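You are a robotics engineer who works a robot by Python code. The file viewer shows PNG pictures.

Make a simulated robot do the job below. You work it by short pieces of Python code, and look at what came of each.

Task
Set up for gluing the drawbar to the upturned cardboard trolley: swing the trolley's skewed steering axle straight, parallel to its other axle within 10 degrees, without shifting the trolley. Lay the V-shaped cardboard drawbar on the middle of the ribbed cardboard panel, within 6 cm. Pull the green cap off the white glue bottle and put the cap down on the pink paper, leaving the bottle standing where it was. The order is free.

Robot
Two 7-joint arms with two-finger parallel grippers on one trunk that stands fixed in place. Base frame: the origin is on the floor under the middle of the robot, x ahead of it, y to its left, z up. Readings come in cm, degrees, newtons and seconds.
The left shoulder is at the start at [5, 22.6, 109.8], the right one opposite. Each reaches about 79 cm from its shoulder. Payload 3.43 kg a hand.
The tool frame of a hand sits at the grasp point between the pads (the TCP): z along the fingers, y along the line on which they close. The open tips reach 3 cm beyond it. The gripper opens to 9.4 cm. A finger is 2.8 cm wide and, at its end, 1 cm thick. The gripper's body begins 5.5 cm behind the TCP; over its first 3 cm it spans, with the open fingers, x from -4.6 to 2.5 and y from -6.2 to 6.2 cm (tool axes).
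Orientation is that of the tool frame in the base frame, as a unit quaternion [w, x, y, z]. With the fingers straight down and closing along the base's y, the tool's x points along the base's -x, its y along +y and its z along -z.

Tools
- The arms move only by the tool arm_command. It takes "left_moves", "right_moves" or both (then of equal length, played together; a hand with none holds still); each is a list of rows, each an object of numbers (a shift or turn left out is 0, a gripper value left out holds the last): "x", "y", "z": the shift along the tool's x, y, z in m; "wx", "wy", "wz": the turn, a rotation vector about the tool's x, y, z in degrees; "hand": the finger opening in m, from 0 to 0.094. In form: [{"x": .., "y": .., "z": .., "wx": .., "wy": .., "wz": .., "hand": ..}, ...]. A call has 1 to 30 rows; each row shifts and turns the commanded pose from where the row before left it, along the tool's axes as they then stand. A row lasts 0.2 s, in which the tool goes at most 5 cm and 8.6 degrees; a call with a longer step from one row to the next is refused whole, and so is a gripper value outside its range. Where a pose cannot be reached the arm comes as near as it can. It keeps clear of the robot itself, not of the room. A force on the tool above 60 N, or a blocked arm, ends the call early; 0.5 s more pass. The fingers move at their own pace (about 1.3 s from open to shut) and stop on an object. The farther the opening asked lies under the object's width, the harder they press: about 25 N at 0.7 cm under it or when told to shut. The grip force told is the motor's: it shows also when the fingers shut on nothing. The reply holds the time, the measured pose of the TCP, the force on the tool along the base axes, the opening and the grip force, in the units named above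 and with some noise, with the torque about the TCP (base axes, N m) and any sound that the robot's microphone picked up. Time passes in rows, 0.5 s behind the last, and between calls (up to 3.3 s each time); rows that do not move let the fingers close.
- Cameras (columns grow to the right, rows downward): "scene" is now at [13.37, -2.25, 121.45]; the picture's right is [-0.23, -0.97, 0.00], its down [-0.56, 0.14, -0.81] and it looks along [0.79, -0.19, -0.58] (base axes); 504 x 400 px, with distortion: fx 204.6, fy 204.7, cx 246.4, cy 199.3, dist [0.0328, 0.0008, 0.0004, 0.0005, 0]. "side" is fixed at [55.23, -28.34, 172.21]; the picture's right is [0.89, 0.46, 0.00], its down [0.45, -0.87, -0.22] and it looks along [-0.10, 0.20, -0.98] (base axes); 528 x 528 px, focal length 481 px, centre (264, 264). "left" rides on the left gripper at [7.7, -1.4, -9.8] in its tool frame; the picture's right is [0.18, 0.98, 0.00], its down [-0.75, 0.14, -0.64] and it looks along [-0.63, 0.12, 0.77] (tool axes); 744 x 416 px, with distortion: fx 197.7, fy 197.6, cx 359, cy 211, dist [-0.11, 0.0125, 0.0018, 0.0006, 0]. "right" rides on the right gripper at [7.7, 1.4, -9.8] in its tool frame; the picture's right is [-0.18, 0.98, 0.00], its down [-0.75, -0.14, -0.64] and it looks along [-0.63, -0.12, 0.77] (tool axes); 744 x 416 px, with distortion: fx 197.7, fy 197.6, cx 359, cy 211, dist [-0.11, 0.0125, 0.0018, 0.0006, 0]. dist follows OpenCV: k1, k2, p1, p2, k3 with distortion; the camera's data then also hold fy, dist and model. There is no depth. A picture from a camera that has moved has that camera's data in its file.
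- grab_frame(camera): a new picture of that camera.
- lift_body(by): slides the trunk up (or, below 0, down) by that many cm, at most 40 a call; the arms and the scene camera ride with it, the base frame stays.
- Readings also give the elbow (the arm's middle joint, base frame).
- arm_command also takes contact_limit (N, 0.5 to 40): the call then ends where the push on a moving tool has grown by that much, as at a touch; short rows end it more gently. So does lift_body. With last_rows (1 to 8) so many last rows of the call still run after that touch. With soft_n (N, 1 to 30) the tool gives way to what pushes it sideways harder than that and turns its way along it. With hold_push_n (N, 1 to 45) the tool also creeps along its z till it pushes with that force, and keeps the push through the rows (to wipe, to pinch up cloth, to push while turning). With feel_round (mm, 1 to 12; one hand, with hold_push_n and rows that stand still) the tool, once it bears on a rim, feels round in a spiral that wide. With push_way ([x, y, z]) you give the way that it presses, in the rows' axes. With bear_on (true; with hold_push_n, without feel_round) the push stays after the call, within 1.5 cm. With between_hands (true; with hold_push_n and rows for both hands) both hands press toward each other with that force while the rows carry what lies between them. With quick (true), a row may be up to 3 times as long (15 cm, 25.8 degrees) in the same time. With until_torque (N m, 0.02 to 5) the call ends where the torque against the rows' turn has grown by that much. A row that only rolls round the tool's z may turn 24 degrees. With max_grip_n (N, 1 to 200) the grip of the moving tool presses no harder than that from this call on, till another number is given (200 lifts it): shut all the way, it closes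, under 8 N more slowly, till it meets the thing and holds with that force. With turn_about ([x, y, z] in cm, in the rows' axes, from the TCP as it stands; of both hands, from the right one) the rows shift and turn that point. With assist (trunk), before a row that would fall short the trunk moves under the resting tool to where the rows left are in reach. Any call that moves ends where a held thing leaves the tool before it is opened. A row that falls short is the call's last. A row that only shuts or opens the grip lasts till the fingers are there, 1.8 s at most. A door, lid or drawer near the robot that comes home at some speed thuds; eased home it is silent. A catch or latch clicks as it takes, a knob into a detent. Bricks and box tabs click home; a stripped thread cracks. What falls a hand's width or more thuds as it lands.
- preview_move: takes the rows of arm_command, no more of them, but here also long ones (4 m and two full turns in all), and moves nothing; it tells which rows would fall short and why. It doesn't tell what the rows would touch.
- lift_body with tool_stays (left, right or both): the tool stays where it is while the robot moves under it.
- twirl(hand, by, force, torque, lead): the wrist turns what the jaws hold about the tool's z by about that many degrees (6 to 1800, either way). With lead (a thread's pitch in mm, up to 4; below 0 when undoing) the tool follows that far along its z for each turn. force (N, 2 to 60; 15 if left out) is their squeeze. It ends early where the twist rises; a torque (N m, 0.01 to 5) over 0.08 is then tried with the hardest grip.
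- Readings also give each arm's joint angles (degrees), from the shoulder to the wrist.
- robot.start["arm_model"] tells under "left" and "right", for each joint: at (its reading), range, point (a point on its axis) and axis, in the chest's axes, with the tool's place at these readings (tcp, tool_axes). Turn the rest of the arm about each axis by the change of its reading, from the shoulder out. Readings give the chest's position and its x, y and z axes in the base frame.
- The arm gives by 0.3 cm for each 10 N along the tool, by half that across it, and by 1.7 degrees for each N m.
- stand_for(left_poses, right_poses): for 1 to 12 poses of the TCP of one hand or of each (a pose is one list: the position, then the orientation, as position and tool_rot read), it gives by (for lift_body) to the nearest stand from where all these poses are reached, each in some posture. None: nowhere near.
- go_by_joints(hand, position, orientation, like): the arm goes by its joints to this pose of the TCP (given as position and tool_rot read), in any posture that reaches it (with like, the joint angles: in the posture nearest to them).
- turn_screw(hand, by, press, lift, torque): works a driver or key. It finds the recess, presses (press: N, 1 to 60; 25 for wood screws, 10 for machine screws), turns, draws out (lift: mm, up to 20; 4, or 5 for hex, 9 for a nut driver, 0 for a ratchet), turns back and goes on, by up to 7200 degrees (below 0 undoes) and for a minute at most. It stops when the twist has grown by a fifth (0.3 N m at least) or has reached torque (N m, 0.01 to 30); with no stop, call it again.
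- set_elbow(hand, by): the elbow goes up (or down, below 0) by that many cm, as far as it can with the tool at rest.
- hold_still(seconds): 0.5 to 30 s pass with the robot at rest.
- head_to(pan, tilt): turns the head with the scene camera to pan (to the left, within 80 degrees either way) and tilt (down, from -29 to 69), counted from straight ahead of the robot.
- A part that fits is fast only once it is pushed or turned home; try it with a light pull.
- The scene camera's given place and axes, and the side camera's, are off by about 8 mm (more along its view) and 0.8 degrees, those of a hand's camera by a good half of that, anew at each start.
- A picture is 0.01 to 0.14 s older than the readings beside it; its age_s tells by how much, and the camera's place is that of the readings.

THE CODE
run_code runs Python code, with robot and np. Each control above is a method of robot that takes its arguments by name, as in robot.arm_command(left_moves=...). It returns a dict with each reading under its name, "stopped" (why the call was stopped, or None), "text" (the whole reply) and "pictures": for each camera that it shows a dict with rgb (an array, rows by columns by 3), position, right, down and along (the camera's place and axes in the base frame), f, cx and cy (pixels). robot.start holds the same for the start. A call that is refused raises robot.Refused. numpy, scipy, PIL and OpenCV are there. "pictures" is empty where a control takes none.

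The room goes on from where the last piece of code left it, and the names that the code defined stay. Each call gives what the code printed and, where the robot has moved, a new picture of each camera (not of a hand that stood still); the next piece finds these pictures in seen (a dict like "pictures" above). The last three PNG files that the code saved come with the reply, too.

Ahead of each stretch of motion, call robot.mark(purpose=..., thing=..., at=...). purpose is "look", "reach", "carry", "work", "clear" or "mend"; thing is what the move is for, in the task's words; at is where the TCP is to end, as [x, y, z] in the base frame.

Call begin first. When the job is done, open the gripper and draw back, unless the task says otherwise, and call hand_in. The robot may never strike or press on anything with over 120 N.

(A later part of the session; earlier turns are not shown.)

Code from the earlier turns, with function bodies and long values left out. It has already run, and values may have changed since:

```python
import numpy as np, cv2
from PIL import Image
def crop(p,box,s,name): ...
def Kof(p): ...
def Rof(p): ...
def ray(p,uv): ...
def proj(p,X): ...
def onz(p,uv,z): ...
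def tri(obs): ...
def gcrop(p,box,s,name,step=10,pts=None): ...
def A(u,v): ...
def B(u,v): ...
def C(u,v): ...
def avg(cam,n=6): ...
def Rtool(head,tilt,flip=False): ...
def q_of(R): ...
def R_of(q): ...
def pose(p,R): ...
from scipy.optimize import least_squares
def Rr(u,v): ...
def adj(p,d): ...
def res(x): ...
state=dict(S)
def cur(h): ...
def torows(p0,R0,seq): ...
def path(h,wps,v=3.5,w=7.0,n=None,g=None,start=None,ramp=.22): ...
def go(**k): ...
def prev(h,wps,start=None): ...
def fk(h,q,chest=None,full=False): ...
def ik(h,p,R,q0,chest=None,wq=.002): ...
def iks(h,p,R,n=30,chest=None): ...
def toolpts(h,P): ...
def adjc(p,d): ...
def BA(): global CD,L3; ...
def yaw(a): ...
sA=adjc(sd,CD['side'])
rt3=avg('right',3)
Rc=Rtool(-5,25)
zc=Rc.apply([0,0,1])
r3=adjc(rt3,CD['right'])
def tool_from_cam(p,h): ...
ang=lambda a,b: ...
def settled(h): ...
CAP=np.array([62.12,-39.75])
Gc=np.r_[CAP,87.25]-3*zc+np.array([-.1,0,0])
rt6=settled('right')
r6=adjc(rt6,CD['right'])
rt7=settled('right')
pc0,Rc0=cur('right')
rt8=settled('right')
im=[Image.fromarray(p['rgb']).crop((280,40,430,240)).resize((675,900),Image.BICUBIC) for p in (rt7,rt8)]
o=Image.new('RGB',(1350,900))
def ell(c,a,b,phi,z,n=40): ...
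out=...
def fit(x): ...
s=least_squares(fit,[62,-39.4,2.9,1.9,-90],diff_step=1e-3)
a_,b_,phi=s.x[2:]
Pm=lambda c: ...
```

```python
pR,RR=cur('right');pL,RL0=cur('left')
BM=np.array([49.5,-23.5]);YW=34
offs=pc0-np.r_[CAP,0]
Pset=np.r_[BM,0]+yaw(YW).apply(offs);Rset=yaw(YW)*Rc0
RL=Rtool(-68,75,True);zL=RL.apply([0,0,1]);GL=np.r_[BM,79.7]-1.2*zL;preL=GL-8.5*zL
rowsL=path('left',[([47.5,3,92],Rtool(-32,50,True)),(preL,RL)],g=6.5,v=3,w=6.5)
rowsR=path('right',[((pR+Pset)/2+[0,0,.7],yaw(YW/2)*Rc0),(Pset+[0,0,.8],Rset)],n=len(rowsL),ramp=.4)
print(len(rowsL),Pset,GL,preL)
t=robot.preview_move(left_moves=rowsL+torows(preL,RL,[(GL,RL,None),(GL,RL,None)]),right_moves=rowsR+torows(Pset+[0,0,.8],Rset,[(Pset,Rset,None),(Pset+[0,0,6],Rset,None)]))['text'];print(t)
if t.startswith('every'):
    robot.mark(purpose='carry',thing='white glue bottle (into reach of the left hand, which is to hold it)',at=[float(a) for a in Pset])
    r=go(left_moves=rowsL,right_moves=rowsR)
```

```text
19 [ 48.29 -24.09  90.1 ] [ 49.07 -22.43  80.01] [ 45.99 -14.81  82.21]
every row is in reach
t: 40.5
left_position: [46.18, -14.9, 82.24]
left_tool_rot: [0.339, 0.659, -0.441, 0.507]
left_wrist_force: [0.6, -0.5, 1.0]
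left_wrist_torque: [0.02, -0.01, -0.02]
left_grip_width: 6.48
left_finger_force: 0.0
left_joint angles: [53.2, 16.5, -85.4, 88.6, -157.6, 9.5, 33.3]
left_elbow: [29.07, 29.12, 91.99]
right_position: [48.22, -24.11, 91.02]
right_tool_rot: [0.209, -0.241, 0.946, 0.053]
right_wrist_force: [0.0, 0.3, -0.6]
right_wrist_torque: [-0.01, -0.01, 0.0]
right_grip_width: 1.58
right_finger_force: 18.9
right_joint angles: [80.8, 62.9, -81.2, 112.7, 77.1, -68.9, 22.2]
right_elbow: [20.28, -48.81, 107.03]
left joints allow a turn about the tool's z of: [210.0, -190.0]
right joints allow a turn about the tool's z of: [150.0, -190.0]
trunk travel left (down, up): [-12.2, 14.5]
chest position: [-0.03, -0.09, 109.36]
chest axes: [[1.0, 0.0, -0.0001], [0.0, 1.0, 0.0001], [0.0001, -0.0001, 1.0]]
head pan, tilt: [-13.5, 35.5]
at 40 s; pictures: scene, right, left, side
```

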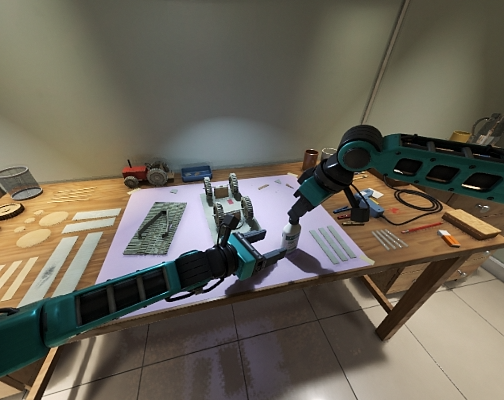

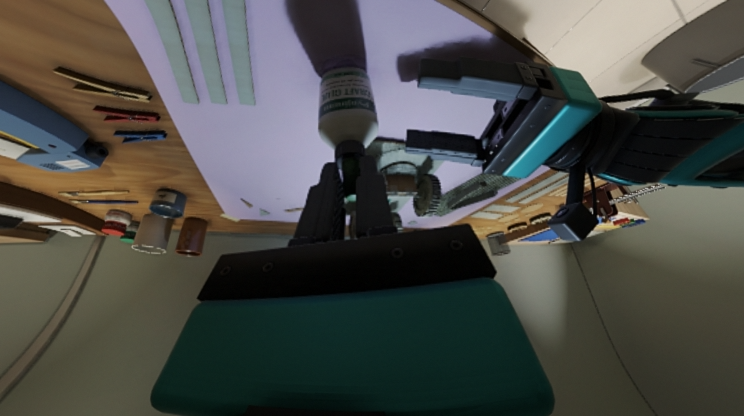

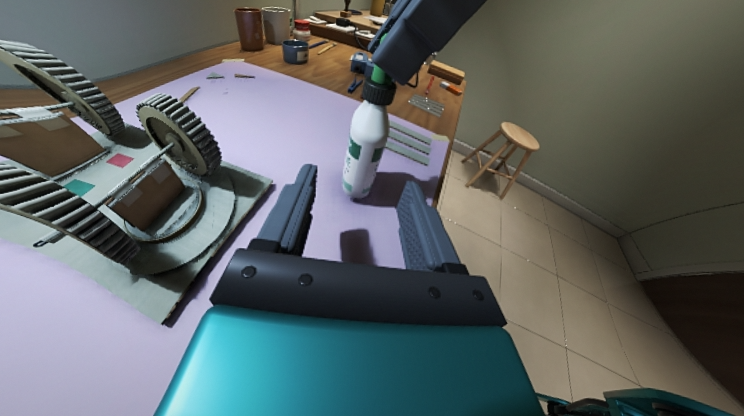

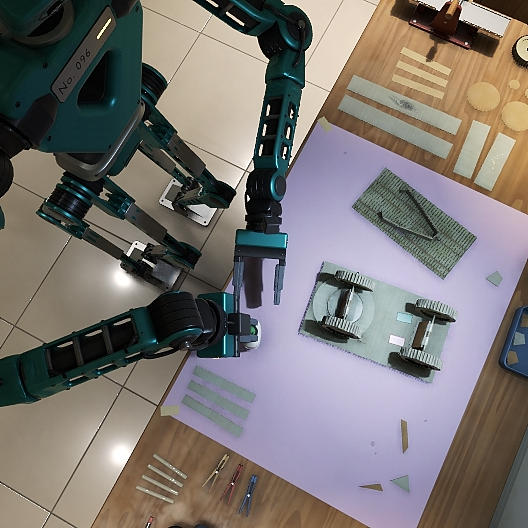

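```python
pR,RR=cur('right')
r=go(right_moves=path('right',[(pR+[0,0,-1.25],RR)],n=5,ramp=.15),contact_limit=2.5)
lf5=avg('left',3);l5=adjc(lf5,CD['left'])
Pm2=lambda c,ph:np.r_[ell(c,2.65,1.72,ph,75.0,24),ell(c,2.65,1.72,ph,82.3,24),ell(c,1.22,1.22,0,84.7,12),ell(c,1.22,1.22,0,86.15,12)]
gcrop(lf5,(290,20,450,230),4.5,'a.png',10,proj(l5,Pm2(BM,-68)))
```

```text
t: 42.0
left_position: [46.16, -14.89, 82.26]
left_tool_rot: [0.339, 0.659, -0.441, 0.507]
left_wrist_force: [0.4, 0.2, -0.2]
left_wrist_torque: [-0.03, 0.03, 0.03]
left_grip_width: 6.48
left_finger_force: 0.2
left_joint angles: [52.8, 16.4, -85.4, 88.2, -157.8, 9.1, 33.3]
left_elbow: [28.68, 29.14, 91.93]
right_position: [48.07, -23.9, 90.12]
right_tool_rot: [0.21, -0.242, 0.946, 0.053]
right_wrist_force: [0.3, 1.2, -0.1]
right_wrist_torque: [0.01, -0.05, 0.0]
right_grip_width: 1.58
right_finger_force: 19.3
right_joint angles: [80.1, 63.2, -82.7, 112.8, 75.9, -67.0, 22.5]
right_elbow: [20.27, -48.88, 107.24]
right joints allow a turn about the tool's z of: [150.0, -190.0]
trunk travel left (down, up): [-12.3, 14.4]
chest position: [0.03, -0.06, 109.74]
chest axes: [[1.0, 0.0, 0.0], [0.0, 1.0, 0.0], [0.0, 0.0, 1.0]]
head pan, tilt: [-13.5, 35.5]
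stopped in row 5 (right hand): the force on the tool changed by as much as was asked; the commanded pose now lies on the row's line, as far along as the tool got
at 42 s; pictures: scene, right, side, a.png
```

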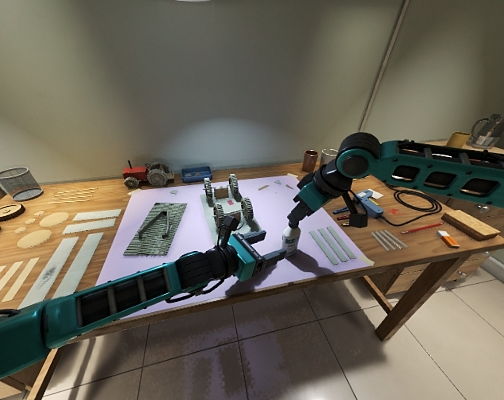

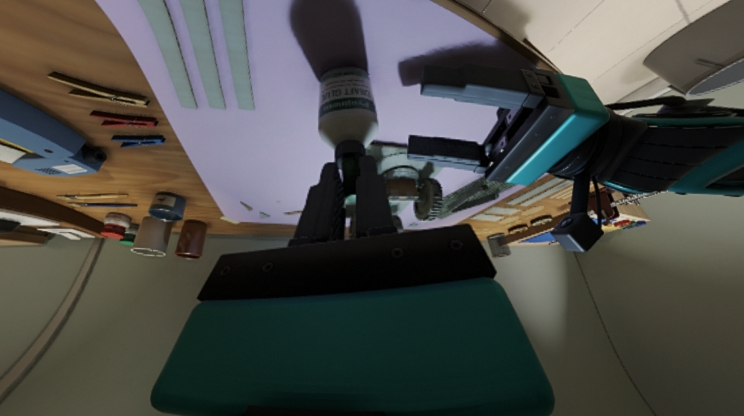

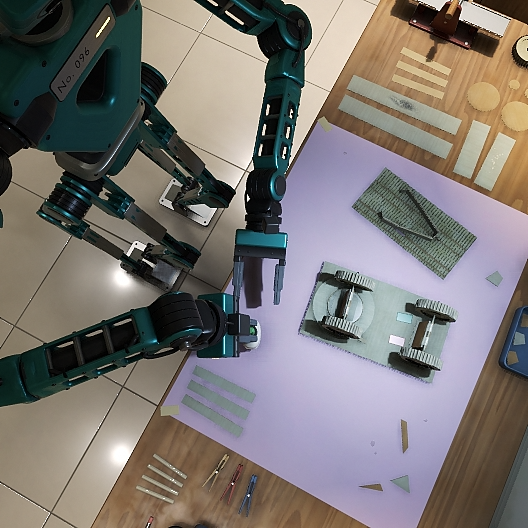

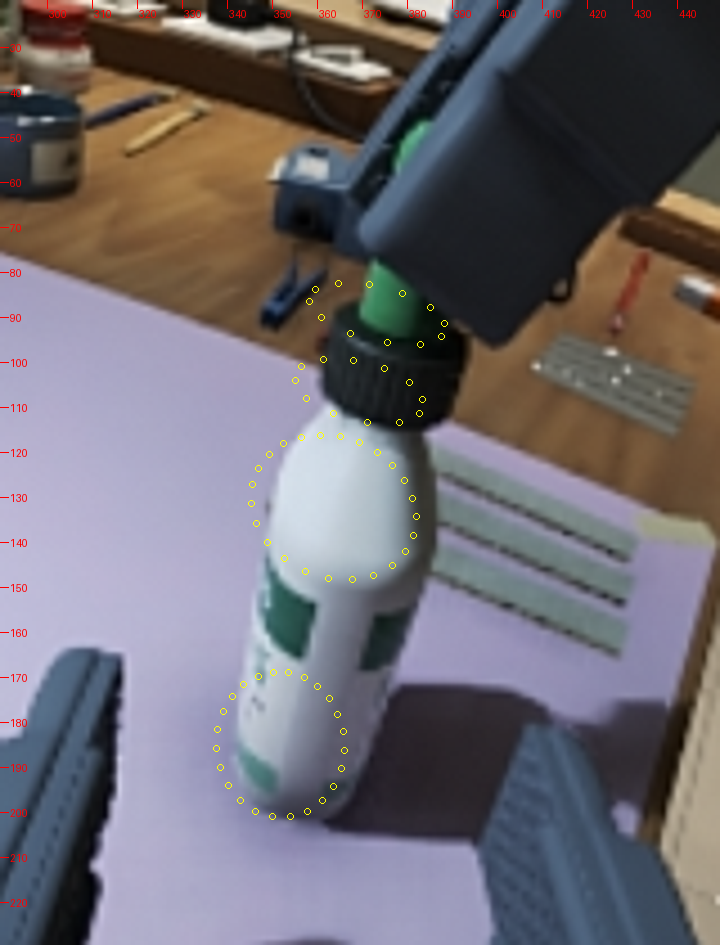

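```python
def fitc(c): return np.r_[proj(l5,[np.r_[c,82.3]])[0]-(proj(l5,[np.r_[BM,82.3]])[0]+[4.6,2.0]), proj(l5,[np.r_[c,84.7]])[0]-(proj(l5,[np.r_[BM,84.7]])[0]+[6.3,2.3])]
B2=least_squares(fitc,BM).x;print(B2)
settled('left');print(cur('left')[0])
GL=np.r_[B2,79.7]-1.3*zL
robot.mark(purpose='reach',thing='white glue bottle (body, to hold it)',at=[float(a) for a in GL])
r=go(left_moves=path('left',[(GL,RL)],n=7,g=5.4))
lf6=settled('left');l6=adjc(lf6,CD['left']);print(cur('left')[0],GL)
gcrop(lf6,(270,20,470,260),4,'a.png',10,proj(l6,Pm2(B2,-68)))
```

```text
[ 48.97 -23.52]
[ 45.85 -14.85  82.12]
t: 43.8
left_position: [48.77, -22.41, 80.21]
left_tool_rot: [0.342, 0.656, -0.444, 0.505]
left_wrist_force: [0.1, -0.1, 0.2]
left_wrist_torque: [0.01, -0.02, 0.0]
left_grip_width: 5.39
left_finger_force: 0.0
left_joint angles: [55.6, 0.1, -88.9, 65.9, -144.7, 2.4, 22.6]
left_elbow: [30.18, 20.87, 92.47]
right_position: [48.13, -23.96, 90.18]
right_tool_rot: [0.21, -0.242, 0.946, 0.054]
right_wrist_force: [-0.4, -0.3, 0.3]
right_wrist_torque: [0.02, 0.02, -0.01]
right_grip_width: 1.58
right_finger_force: 19.7
right_joint angles: [80.3, 63.0, -82.5, 112.5, 76.3, -67.3, 22.3]
right_elbow: [20.7, -48.97, 107.12]
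left joints allow a turn about the tool's z of: [210.0, -180.0]
trunk travel left (down, up): [-12.3, 14.4]
chest position: [0.0, 0.05, 109.55]
chest axes: [[1.0, 0.0, 0.0], [0.0, 1.0, 0.0], [0.0, 0.0, 1.0]]
head pan, tilt: [-13.5, 35.5]
[ 48.63 -22.27  80.11] [ 48.5  -22.35  80.04]
at 44 s; pictures: scene, left, side, a.png
```

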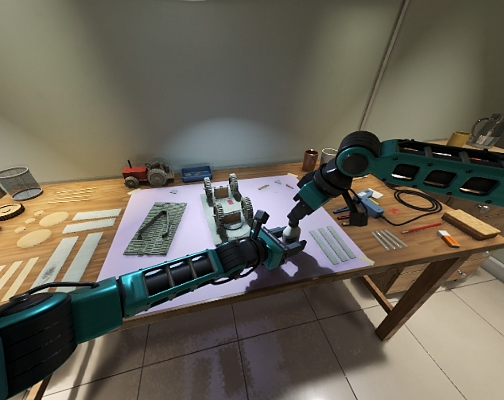

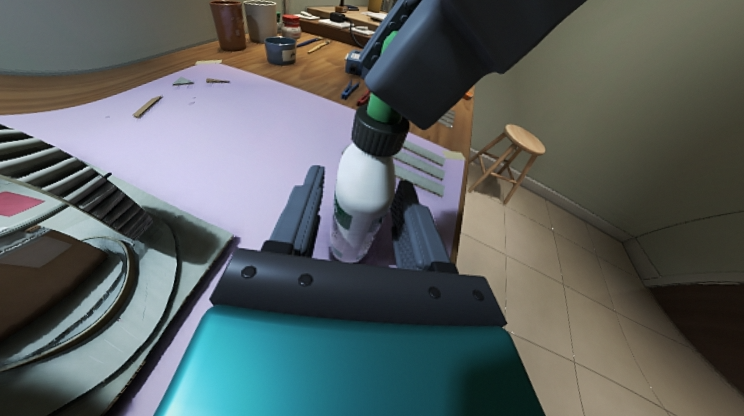

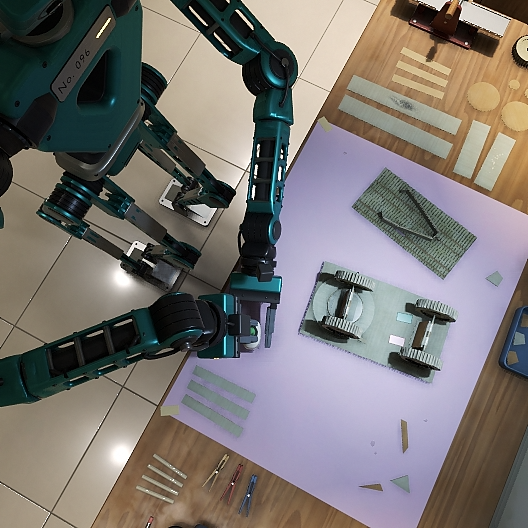

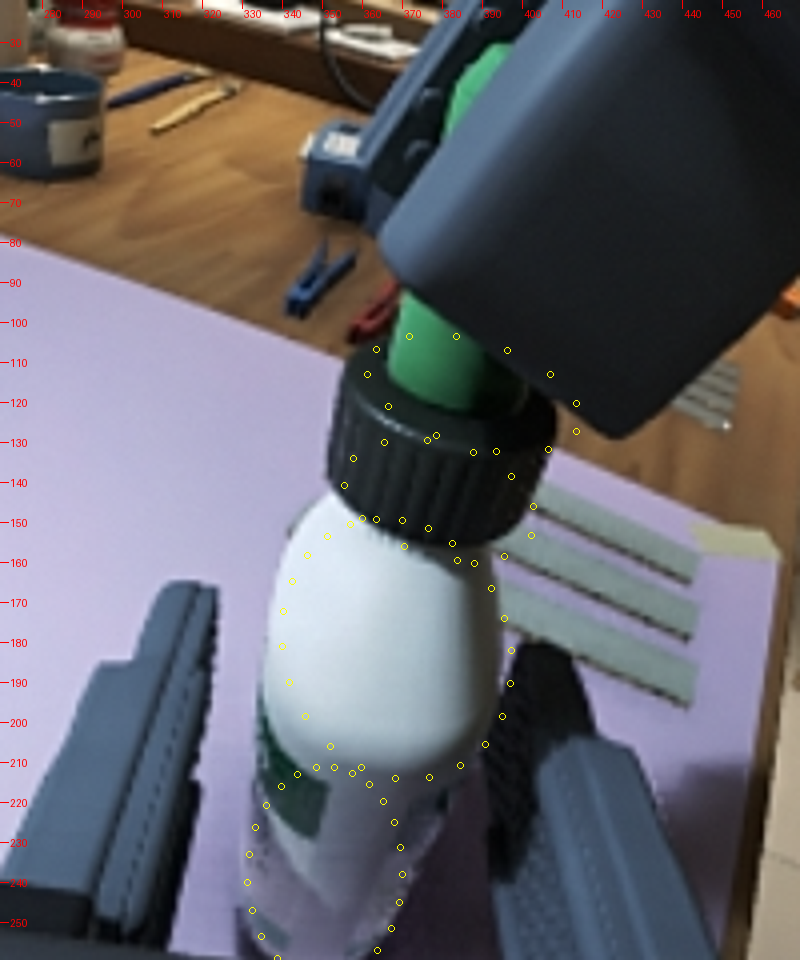

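```python
r=go(left_moves=[dict(hand=0.0)],max_grip_n=20)
pR,RR=cur('right')
if 2.8<state['left_grip_width']<4.2 and r['stopped'] is None:
    robot.mark(purpose='work',thing='green cap (pull it off the glue bottle)',at=[float(a) for a in pR+[0,0,4.5]])
    zs=np.cumsum([.1,.2,.3,.4,.5,.6,.7,.7,.6,.4])
    r=go(right_moves=torows(pR,RR,[(pR+[0,0,z],RR,None) for z in zs]))
lf7=avg('left',2)
gcrop(lf7,(270,0,470,260),3.5,'a.png',20)
```

```text
t: 44.9
left_position: [48.76, -22.4, 80.24]
left_tool_rot: [0.341, 0.657, -0.445, 0.504]
left_wrist_force: [0.9, 0.1, 0.4]
left_mean force: [0.76, -0.18, 0.26]
left_wrist_torque: [0.03, -0.07, 0.0]
left_grip_width: 3.64
left_finger_force: 18.7
left_joint angles: [55.9, 0.2, -89.0, 66.1, -144.5, 2.8, 22.7]
left_elbow: [30.45, 20.72, 92.34]
right_position: [48.11, -23.96, 90.19]
right_tool_rot: [0.209, -0.242, 0.946, 0.053]
right_wrist_force: [-0.1, 0.1, 0.0]
right_mean force: [-0.29, 0.03, 0.38]
right_wrist_torque: [0.0, 0.07, -0.03]
right_grip_width: 1.58
right_finger_force: 19.5
right_joint angles: [80.3, 63.0, -82.5, 112.5, 76.3, -67.4, 22.2]
right_elbow: [20.7, -48.97, 107.12]
left joints allow a turn about the tool's z of: [210.0, -180.0]
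trunk travel left (down, up): [-12.3, 14.4]
chest position: [-0.01, 0.06, 109.55]
chest axes: [[1.0, 0.0, 0.0001], [0.0, 1.0, -0.0001], [-0.0001, 0.0001, 1.0]]
head pan, tilt: [-13.5, 35.5]
t: 47.3
left_position: [48.8, -22.32, 80.23]
left_tool_rot: [0.341, 0.656, -0.444, 0.505]
left_wrist_force: [1.0, -0.4, 3.3]
left_wrist_torque: [-0.02, -0.07, -0.03]
left_grip_width: 3.64
left_finger_force: 18.7
left_joint angles: [55.8, 0.1, -89.0, 66.1, -144.5, 2.7, 22.6]
left_elbow: [30.0, 20.62, 92.45]
right_position: [48.22, -24.11, 94.51]
right_tool_rot: [0.21, -0.242, 0.946, 0.052]
right_wrist_force: [-0.6, 0.4, -0.7]
right_wrist_torque: [0.0, 0.03, -0.02]
right_grip_width: 1.58
right_finger_force: 19.2
right_joint angles: [84.5, 62.9, -79.0, 112.4, 81.0, -73.2, 21.3]
right_elbow: [20.61, -48.49, 108.47]
right joints allow a turn about the tool's z of: [150.0, -190.0]
trunk travel left (down, up): [-12.3, 14.4]
chest position: [-0.02, 0.06, 109.55]
chest axes: [[1.0, 0.0, 0.0003], [0.0, 1.0, -0.0001], [-0.0003, 0.0001, 1.0]]
head pan, tilt: [-13.5, 35.5]
heard: pop
at 47 s; pictures: scene, right, left, side, a.png
```

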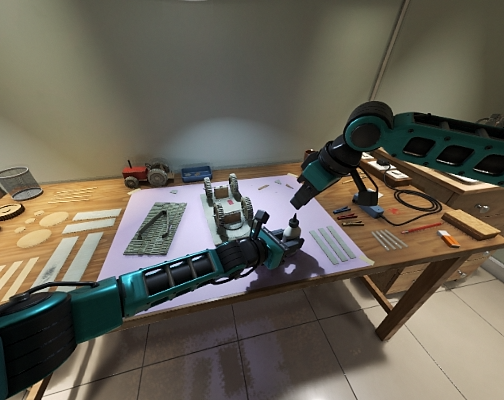

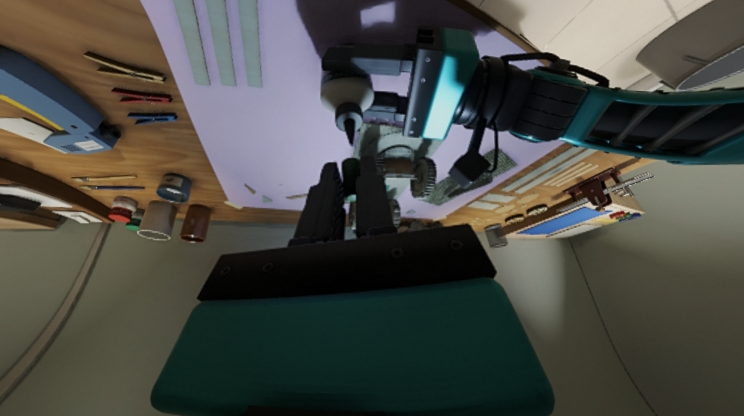

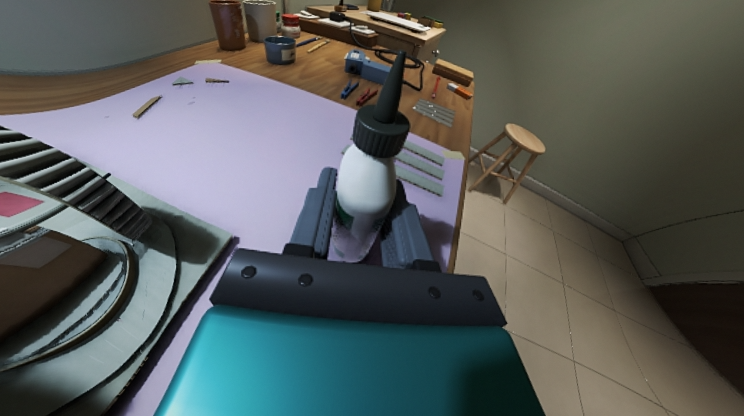

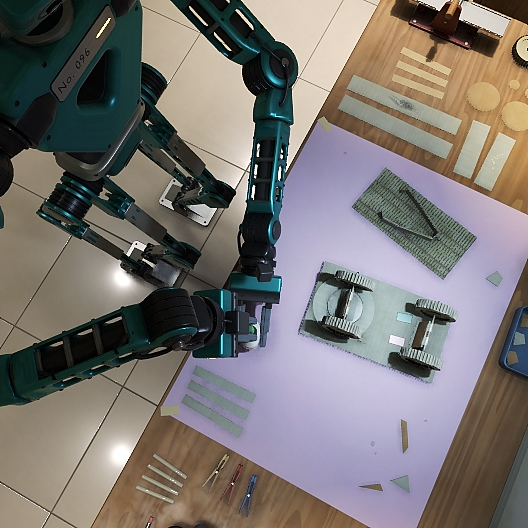

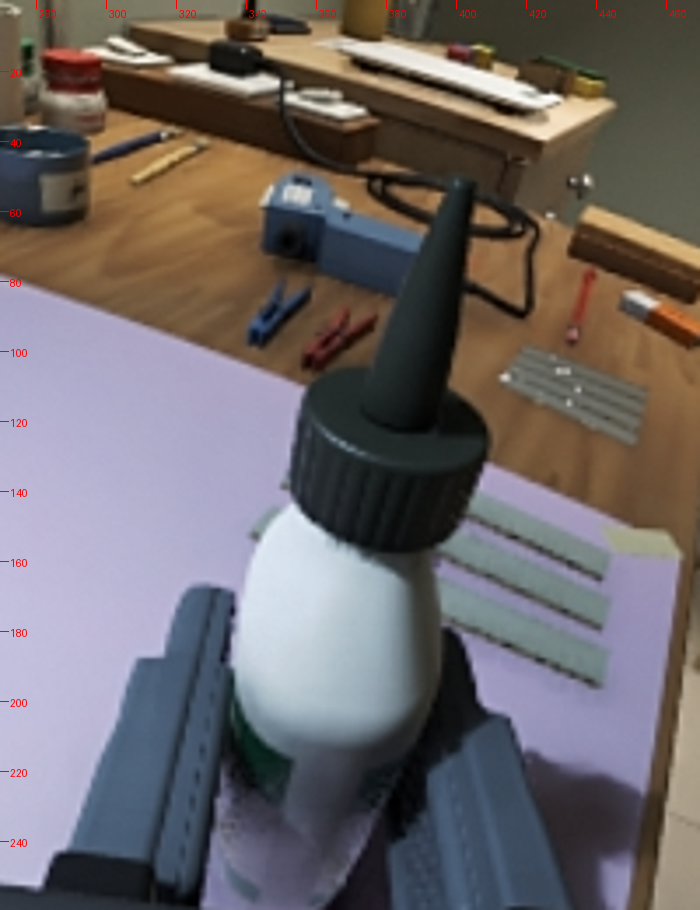

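```python
pR,RR=cur('right');pL,RLc=cur('left')
Pcap=np.array([63.8,-28.3,78.7])
parkL=np.array([44,-5,92.])
rowsL=[dict(hand=.06)]*3+path('left',[(pL-7*zL,RLc),(parkL,Rtool(-55,60,True))],v=2.6)
rowsR=path('right',[([58,-27.3,92],RR),(Pcap+[-.3,0,5],RR),(Pcap+[0,0,.9],RR)],n=len(rowsL))
t=robot.preview_move(left_moves=rowsL,right_moves=rowsR)['text'];print(len(rowsL),t,max(np.linalg.norm([a['x'],a['y'],a['z']]) for a in rowsR))
if t.startswith('every'):
    robot.mark(purpose='carry',thing='green cap (to the pink paper)',at=[float(a) for a in Pcap])
    r=go(left_moves=rowsL,right_moves=rowsR)
```

```text
15 every row is in reach 0.021397373267640633
t: 50.8
left_position: [43.77, -5.15, 91.75]
left_tool_rot: [0.229, 0.771, -0.397, 0.442]
left_wrist_force: [0.4, 0.0, 0.3]
left_wrist_torque: [-0.02, 0.0, -0.01]
left_grip_width: 5.94
left_finger_force: 0.0
left_joint angles: [52.1, 29.0, -66.2, 119.3, -144.0, 53.2, 29.2]
left_elbow: [27.22, 35.82, 93.29]
right_position: [63.63, -27.96, 79.62]
right_tool_rot: [0.21, -0.242, 0.946, 0.052]
right_wrist_force: [-0.7, 0.3, 0.1]
right_wrist_torque: [-0.01, 0.02, 0.04]
right_grip_width: 1.58
right_finger_force: 19.1
right_joint angles: [71.1, 38.8, -80.1, 59.3, 82.7, -56.1, -10.1]
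right_elbow: [28.71, -39.5, 101.97]
left joints allow a turn about the tool's z of: [260.0, -160.0]
right joints allow a turn about the tool's z of: [180.0, -160.0]
trunk travel left (down, up): [-12.3, 14.4]
chest position: [0.11, 0.03, 109.72]
chest axes: [[1.0, 0.0, 0.0], [0.0, 1.0, -0.0001], [0.0, 0.0001, 1.0]]
head pan, tilt: [-13.5, 35.5]
at 51 s; pictures: scene, right, left, side
```

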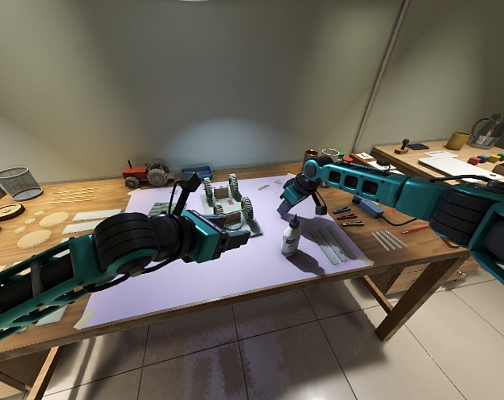

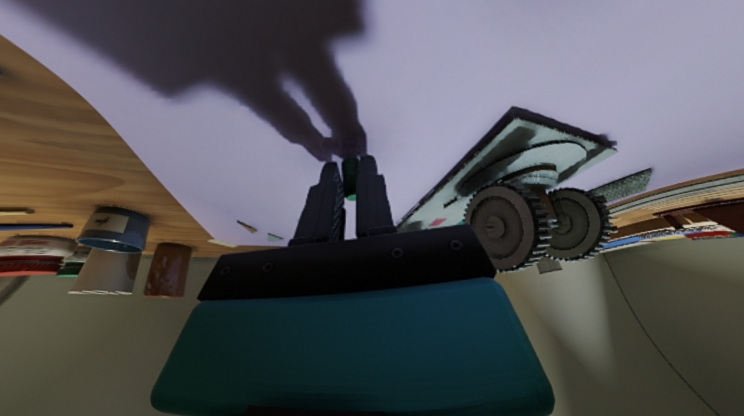

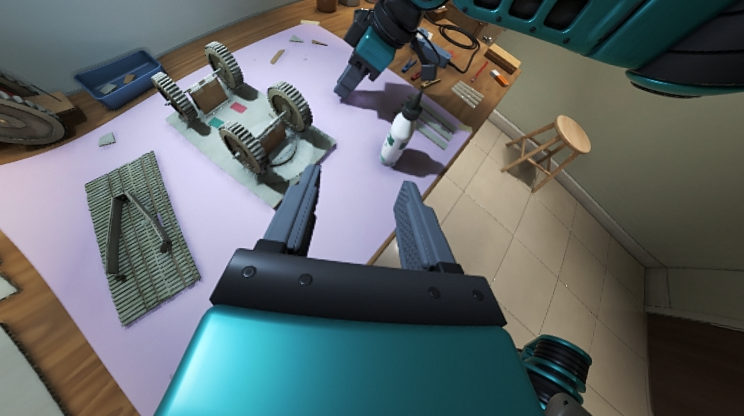

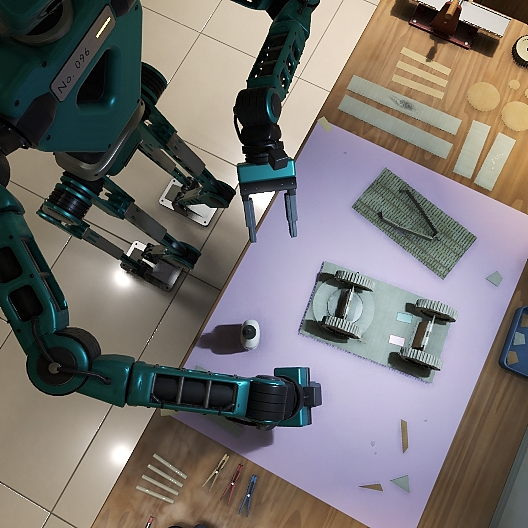

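```python
pR,RR=cur('right')
r=go(right_moves=path('right',[(pR+[0,0,-1.2],RR)],n=6,ramp=.15),contact_limit=2)
rt9=avg('right',3)
gcrop(rt9,(290,110,410,230),7,'a.png',10)
```

```text
t: 52.5
left_position: [43.77, -5.17, 91.75]
left_tool_rot: [0.23, 0.77, -0.398, 0.443]
left_wrist_force: [0.2, 0.2, 0.1]
left_wrist_torque: [0.02, 0.0, -0.02]
left_grip_width: 5.94
left_finger_force: 0.0
left_joint angles: [52.0, 29.0, -66.2, 119.3, -144.0, 53.2, 29.1]
left_elbow: [27.22, 35.82, 93.29]
right_position: [63.62, -28.13, 78.92]
right_tool_rot: [0.21, -0.242, 0.946, 0.052]
right_wrist_force: [0.1, 0.1, 1.9]
right_wrist_torque: [-0.01, 0.0, 0.0]
right_grip_width: 1.58
right_finger_force: 19.3
right_joint angles: [70.3, 38.1, -79.9, 58.0, 82.6, -55.4, -10.8]
right_elbow: [28.79, -39.72, 101.51]
right joints allow a turn about the tool's z of: [180.0, -160.0]
trunk travel left (down, up): [-12.4, 14.3]
chest position: [0.1, 0.02, 109.72]
chest axes: [[1.0, 0.0, 0.0001], [0.0, 1.0, 0.0], [-0.0001, 0.0, 1.0]]
head pan, tilt: [-13.5, 35.5]
stopped in row 6 (right hand): the force on the tool changed by as much as was asked; the commanded pose now lies on the row's line, as far along as the tool got
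at 53 s; pictures: scene, right, side, a.png
```

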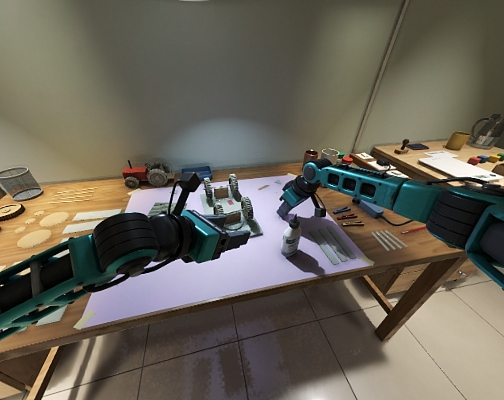

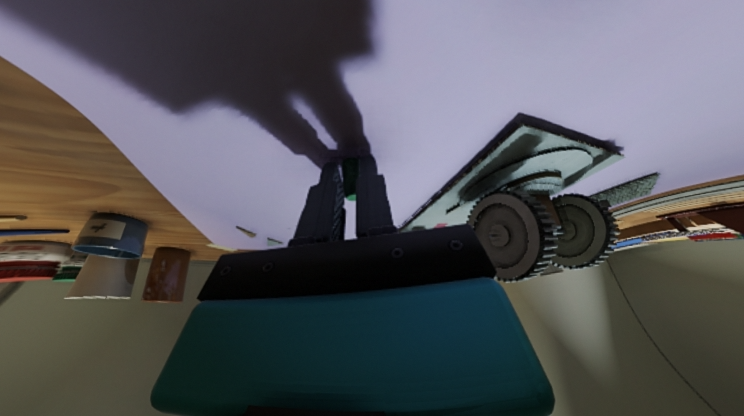

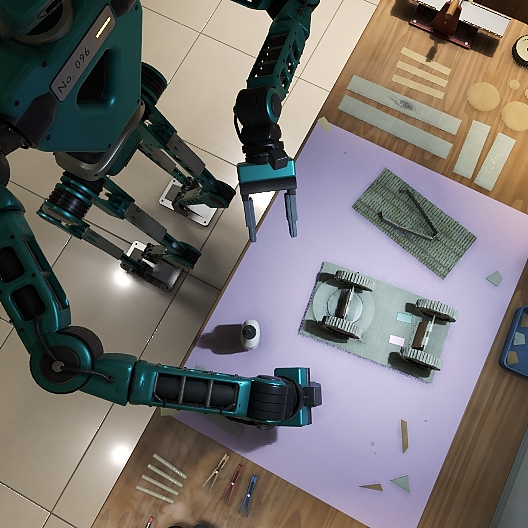

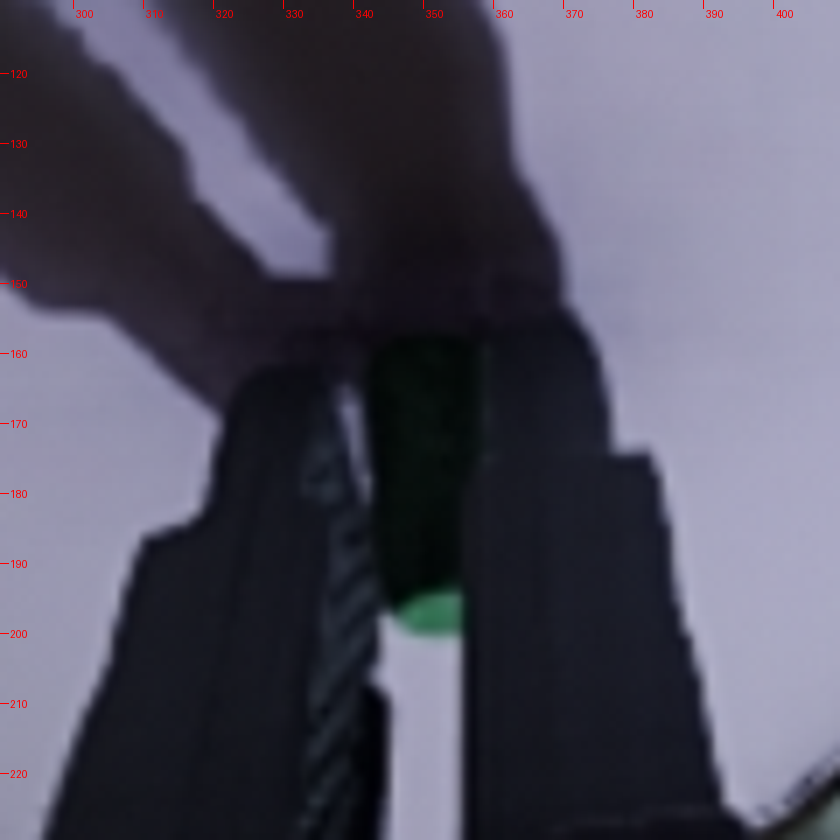

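```python
pR,RR=cur('right')
Gk=np.array([48.11,-23.96,87.8]);prek=Gk+[-.6,-.3,5.8]
robot.mark(purpose='clear',thing='green cap',at=[float(a) for a in pR+[0,0,5]])
r=go(right_moves=[dict(hand=.04)]*3)
pR,RR=cur('right')
rows=path('right',[(pR+[-.3,-.15,5],RR),([58,-27,92],RR),(prek,RR)],v=3)
robot.mark(purpose='reach',thing='white glue bottle (collar)',at=[float(a) for a in Gk])
r=go(right_moves=rows)
rt10=avg('right',3);r10=adjc(rt10,CD['right'])
pt,Rt=tool_from_cam(rt10,'right');print(pt)
Bexp=np.array([48.11,-23.96])-yaw(YW).apply(np.array([60.71,-39.39,0])-np.r_[CAP,0])[:2];print(Bexp)
gcrop(rt10,(280,50,440,230),5.5,'a.png',10,proj(r10,np.r_[ell(Bexp,1.22,1.22,0,84.7,12),ell(Bexp,1.22,1.22,0,86.15,12)]))
```

```text
t: 53.7
left_position: [43.77, -5.17, 91.76]
left_tool_rot: [0.23, 0.77, -0.398, 0.443]
left_wrist_force: [0.8, 0.6, 0.7]
left_mean force: [0.28, -0.2, 0.28]
left_wrist_torque: [-0.01, -0.03, -0.01]
left_grip_width: 5.94
left_finger_force: 0.0
left_joint angles: [52.0, 29.0, -66.2, 119.3, -144.0, 53.2, 29.1]
left_elbow: [27.22, 35.82, 93.29]
right_position: [63.62, -28.13, 78.92]
right_tool_rot: [0.21, -0.242, 0.946, 0.052]
right_wrist_force: [0.1, -0.8, 0.6]
right_mean force: [-0.12, 0.09, 0.02]
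right_wrist_torque: [0.0, -0.01, -0.01]
right_grip_width: 3.99
right_finger_force: 0.0
right_joint angles: [70.3, 38.1, -79.9, 58.0, 82.6, -55.4, -10.8]
right_elbow: [28.79, -39.72, 101.51]
right joints allow a turn about the tool's z of: [180.0, -160.0]
trunk travel left (down, up): [-12.4, 14.3]
chest position: [0.11, 0.02, 109.72]
chest axes: [[1.0, 0.0, 0.0], [0.0, 1.0, 0.0], [0.0, 0.0, 1.0]]
head pan, tilt: [-13.5, 35.5]
t: 56.5
left_position: [43.78, -5.17, 91.76]
left_tool_rot: [0.23, 0.77, -0.398, 0.443]
left_wrist_force: [0.5, -0.1, 0.0]
left_wrist_torque: [0.0, 0.0, 0.03]
left_grip_width: 5.94
left_finger_force: 0.0
left_joint angles: [51.9, 29.1, -66.2, 119.2, -144.2, 53.0, 29.1]
left_elbow: [27.38, 35.68, 93.82]
right_position: [47.63, -24.33, 93.31]
right_tool_rot: [0.21, -0.241, 0.946, 0.052]
right_wrist_force: [-0.2, -0.5, 0.0]
right_wrist_torque: [-0.01, 0.01, 0.01]
right_grip_width: 3.99
right_finger_force: 0.1
right_joint angles: [79.2, 63.8, -75.6, 113.7, 78.5, -72.9, 21.4]
right_elbow: [20.13, -48.8, 107.4]
right joints allow a turn about the tool's z of: [150.0, -190.0]
trunk travel left (down, up): [-12.4, 14.3]
chest position: [0.05, 0.08, 109.8]
chest axes: [[1.0, 0.0, 0.0], [0.0, 1.0, 0.0], [0.0, 0.0, 1.0]]
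head pan, tilt: [-13.5, 35.5]
[ 47.58 -24.38  93.32]
[ 49.48 -23.47]
at 57 s; pictures: scene, right, side, a.png
```

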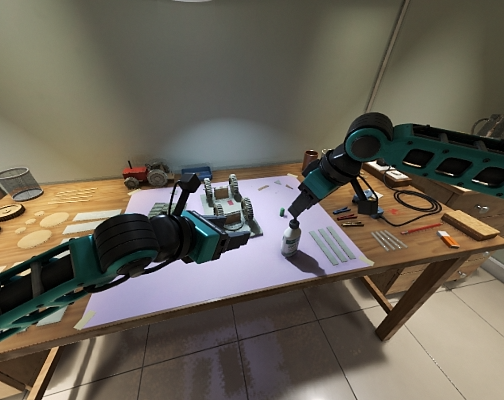

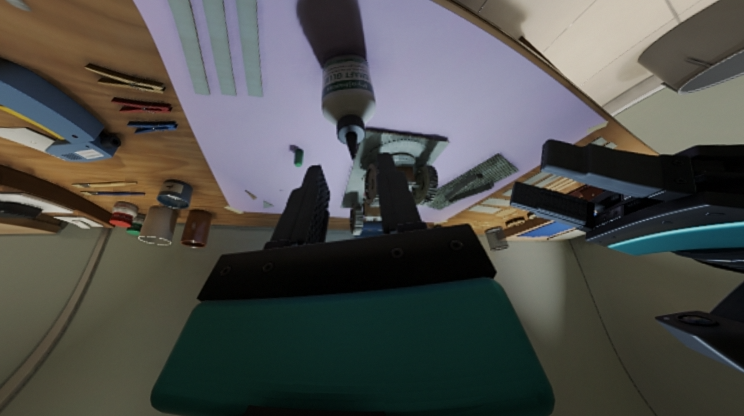

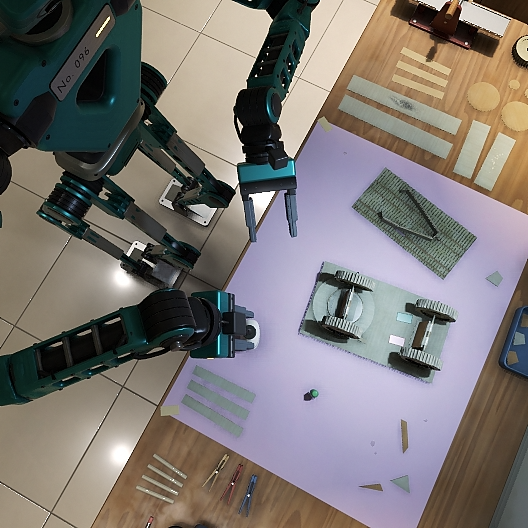

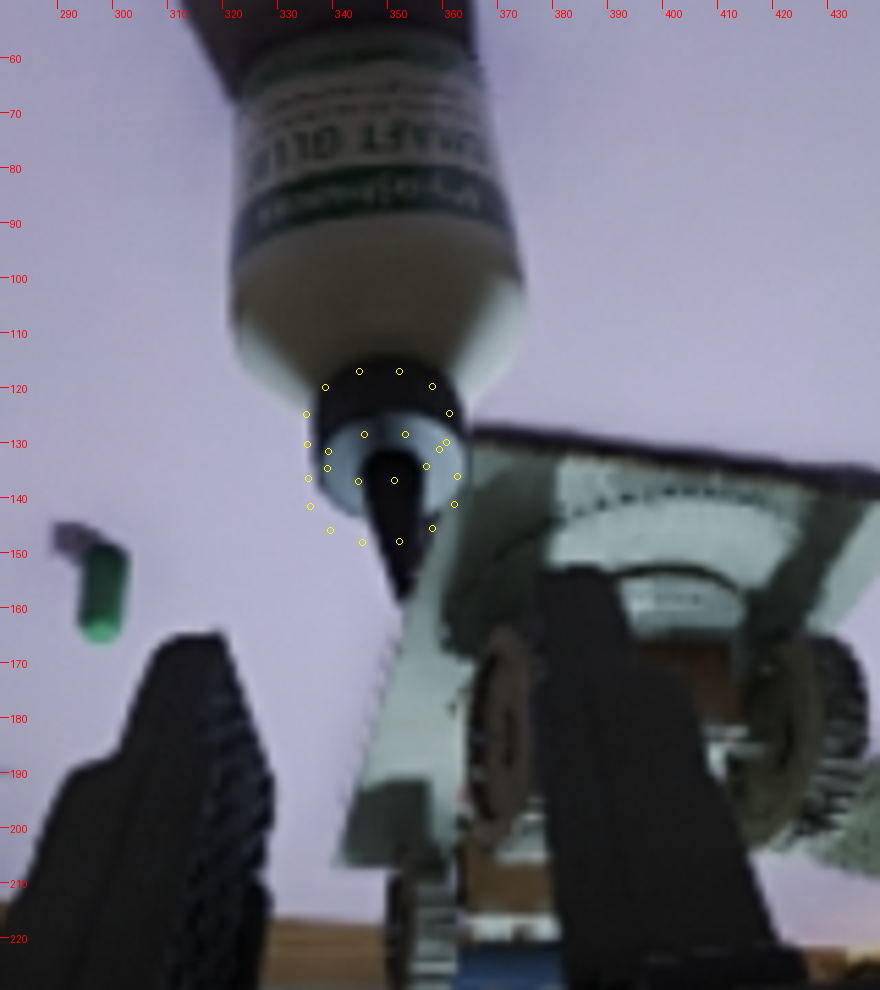

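```python
pR,RR=cur('right')
Gk=np.array([48.11,-23.96,87.8])+yaw(29).apply([-.15,.08,0])
r=go(right_moves=path('right',[(Gk,RR)],n=6))
if r['stopped'] is None: r=go(right_moves=[dict(hand=0.0)],max_grip_n=22)
rt11=avg('right',3);lf8=avg('left',3)
gcrop(rt11,(280,50,440,230),5,'a.png',10)
gcrop(lf8,(350,40,470,180),6,'b.png',10)
```

```text
t: 58.0
left_position: [43.77, -5.18, 91.76]
left_tool_rot: [0.23, 0.77, -0.398, 0.443]
left_wrist_force: [-0.2, 0.2, 0.3]
left_wrist_torque: [0.0, 0.03, -0.02]
left_grip_width: 5.94
left_finger_force: 0.0
left_joint angles: [51.9, 29.1, -66.3, 119.2, -144.2, 53.0, 29.1]
left_elbow: [27.38, 35.68, 93.82]
right_position: [47.93, -23.89, 88.04]
right_tool_rot: [0.209, -0.242, 0.946, 0.054]
right_wrist_force: [0.4, 0.2, -0.2]
right_wrist_torque: [-0.02, 0.01, -0.03]
right_grip_width: 3.99
right_finger_force: 0.1
right_joint angles: [74.7, 62.9, -80.3, 112.6, 72.7, -65.7, 22.6]
right_elbow: [20.41, -48.68, 106.03]
right joints allow a turn about the tool's z of: [150.0, -190.0]
trunk travel left (down, up): [-12.4, 14.3]
chest position: [0.05, 0.08, 109.81]
chest axes: [[1.0, 0.0, 0.0], [0.0, 1.0, 0.0001], [0.0, -0.0001, 1.0]]
head pan, tilt: [-13.5, 35.5]
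t: 59.0
left_position: [43.77, -5.17, 91.76]
left_tool_rot: [0.23, 0.77, -0.398, 0.443]
left_wrist_force: [-0.2, -0.3, -0.7]
left_mean force: [-0.04, 0.05, -0.21]
left_wrist_torque: [0.03, 0.01, -0.01]
left_grip_width: 5.94
left_finger_force: 0.1
left_joint angles: [51.8, 29.1, -66.3, 119.2, -144.2, 53.0, 29.1]
left_elbow: [27.38, 35.68, 93.82]
right_position: [47.94, -23.91, 88.05]
right_tool_rot: [0.21, -0.242, 0.946, 0.054]
right_wrist_force: [0.7, 0.2, 0.1]
right_mean force: [0.11, 0.08, -0.06]
right_wrist_torque: [-0.01, 0.0, 0.01]
right_grip_width: 2.41
right_finger_force: 21.0
right_joint angles: [74.6, 62.9, -80.3, 112.6, 72.7, -65.7, 22.6]
right_elbow: [20.41, -48.68, 106.03]
right joints allow a turn about the tool's z of: [150.0, -190.0]
trunk travel left (down, up): [-12.4, 14.3]
chest position: [0.05, 0.08, 109.81]
chest axes: [[1.0, 0.0, 0.0], [0.0, 1.0, 0.0], [0.0, 0.0, 1.0]]
head pan, tilt: [-13.5, 35.5]
at 59 s; pictures: scene, right, side, a.png, b.png
```

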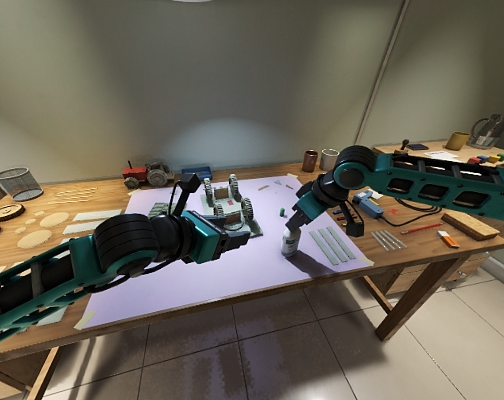

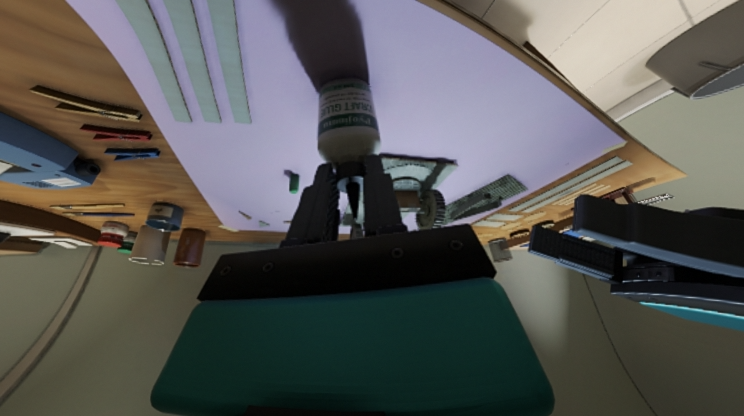

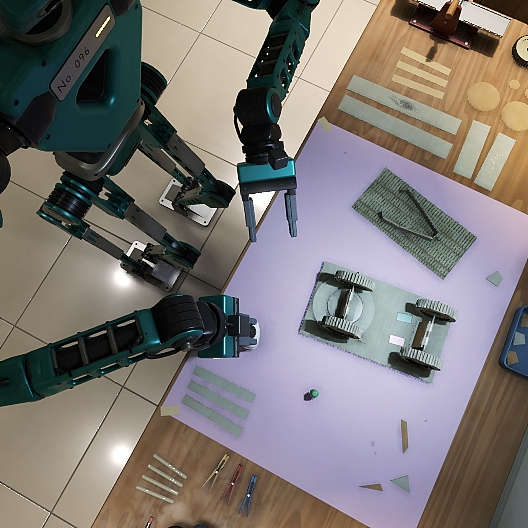

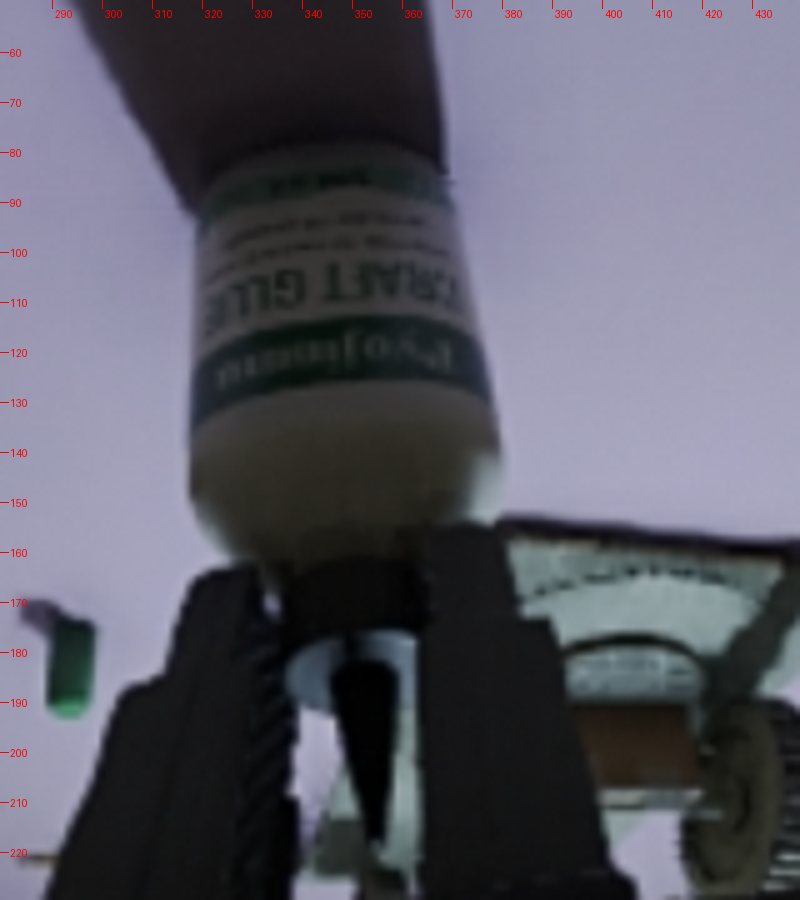

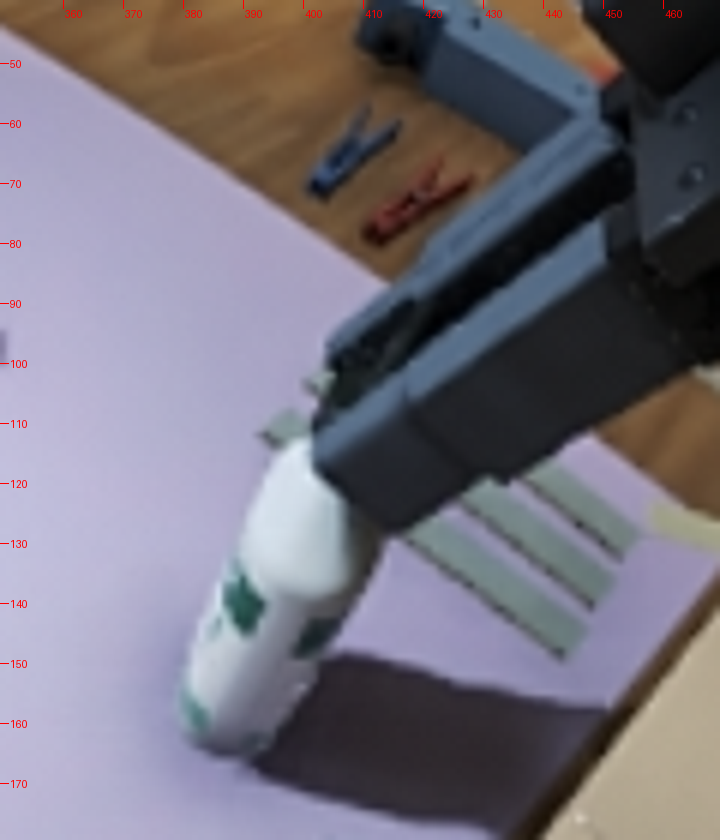

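```python
pR,RR=cur('right')
Phome=np.array([60.71,-39.39,87.85])+np.array([-.05,.05,0])
rows=path('right',[(pR+[.5,-.7,1.8],yaw(-2)*RR),((pR+Phome)/2+[0,0,2.6],yaw(-17)*RR),(Phome+[0,0,1.0],Rc0)],v=2.2,ramp=.3)
robot.mark(purpose='carry',thing='white glue bottle (back to where it was)',at=[float(a) for a in Phome])
r=go(right_moves=rows)
pR,RR=cur('right')
if r['stopped'] is None:
    r=go(right_moves=path('right',[(Phome+[0,0,-.3],Rc0)],n=6,ramp=.15),contact_limit=2.5)
rt12=avg('right',3);r12=adjc(rt12,CD['right'])
gcrop(rt12,(280,50,440,230),5,'a.png',10,proj(r12,Pm2(CAP,-102)))
```

```text
t: 62.1
left_position: [43.78, -5.17, 91.75]
left_tool_rot: [0.23, 0.77, -0.398, 0.443]
left_wrist_force: [0.3, -0.3, -0.3]
left_wrist_torque: [-0.01, 0.04, -0.01]
left_grip_width: 5.94
left_finger_force: 0.0
left_joint angles: [51.5, 29.1, -66.4, 119.1, -144.5, 52.7, 29.0]
left_elbow: [27.18, 35.83, 93.57]
right_position: [60.62, -39.34, 88.92]
right_tool_rot: [0.215, 0.041, 0.976, -0.011]
right_wrist_force: [-0.8, -0.8, -1.1]
right_wrist_torque: [0.01, 0.01, 0.02]
right_grip_width: 2.41
right_finger_force: 20.7
right_joint angles: [77.5, 53.9, -77.4, 73.0, 71.9, -67.5, 25.1]
right_elbow: [24.48, -45.7, 106.2]
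right joints allow a turn about the tool's z of: [150.0, -200.0]
trunk travel left (down, up): [-12.4, 14.3]
chest position: [0.05, 0.06, 110.07]
chest axes: [[1.0, 0.0, -0.0001], [0.0, 1.0, 0.0001], [0.0001, -0.0001, 1.0]]
head pan, tilt: [-13.5, 35.5]
t: 63.8
left_position: [43.77, -5.17, 91.75]
left_tool_rot: [0.23, 0.77, -0.398, 0.443]
left_wrist_force: [0.9, -0.3, -0.1]
left_wrist_torque: [-0.02, 0.0, -0.01]
left_grip_width: 5.94
left_finger_force: 0.0
left_joint angles: [51.5, 29.1, -66.4, 119.1, -144.5, 52.6, 29.0]
left_elbow: [27.18, 35.83, 93.57]
right_position: [60.59, -39.32, 87.94]
right_tool_rot: [0.216, 0.045, 0.975, -0.01]
right_wrist_force: [0.0, -0.8, 0.1]
right_wrist_torque: [-0.01, -0.02, 0.03]
right_grip_width: 2.41
right_finger_force: 20.5
right_joint angles: [76.4, 53.6, -77.4, 72.7, 71.2, -66.5, 25.9]
right_elbow: [24.24, -45.87, 105.79]
right joints allow a turn about the tool's z of: [150.0, -200.0]
trunk travel left (down, up): [-12.8, 13.8]
chest position: [0.04, 0.07, 110.06]
chest axes: [[1.0, 0.0, 0.0], [0.0, 1.0, 0.0], [0.0, 0.0, 1.0]]
head pan, tilt: [-13.5, 35.5]
stopped in row 6 (right hand): the force on the tool changed by as much as was asked; the commanded pose now lies on the row's line, as far along as the tool got
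at 64 s; pictures: scene, right, side, a.png
```

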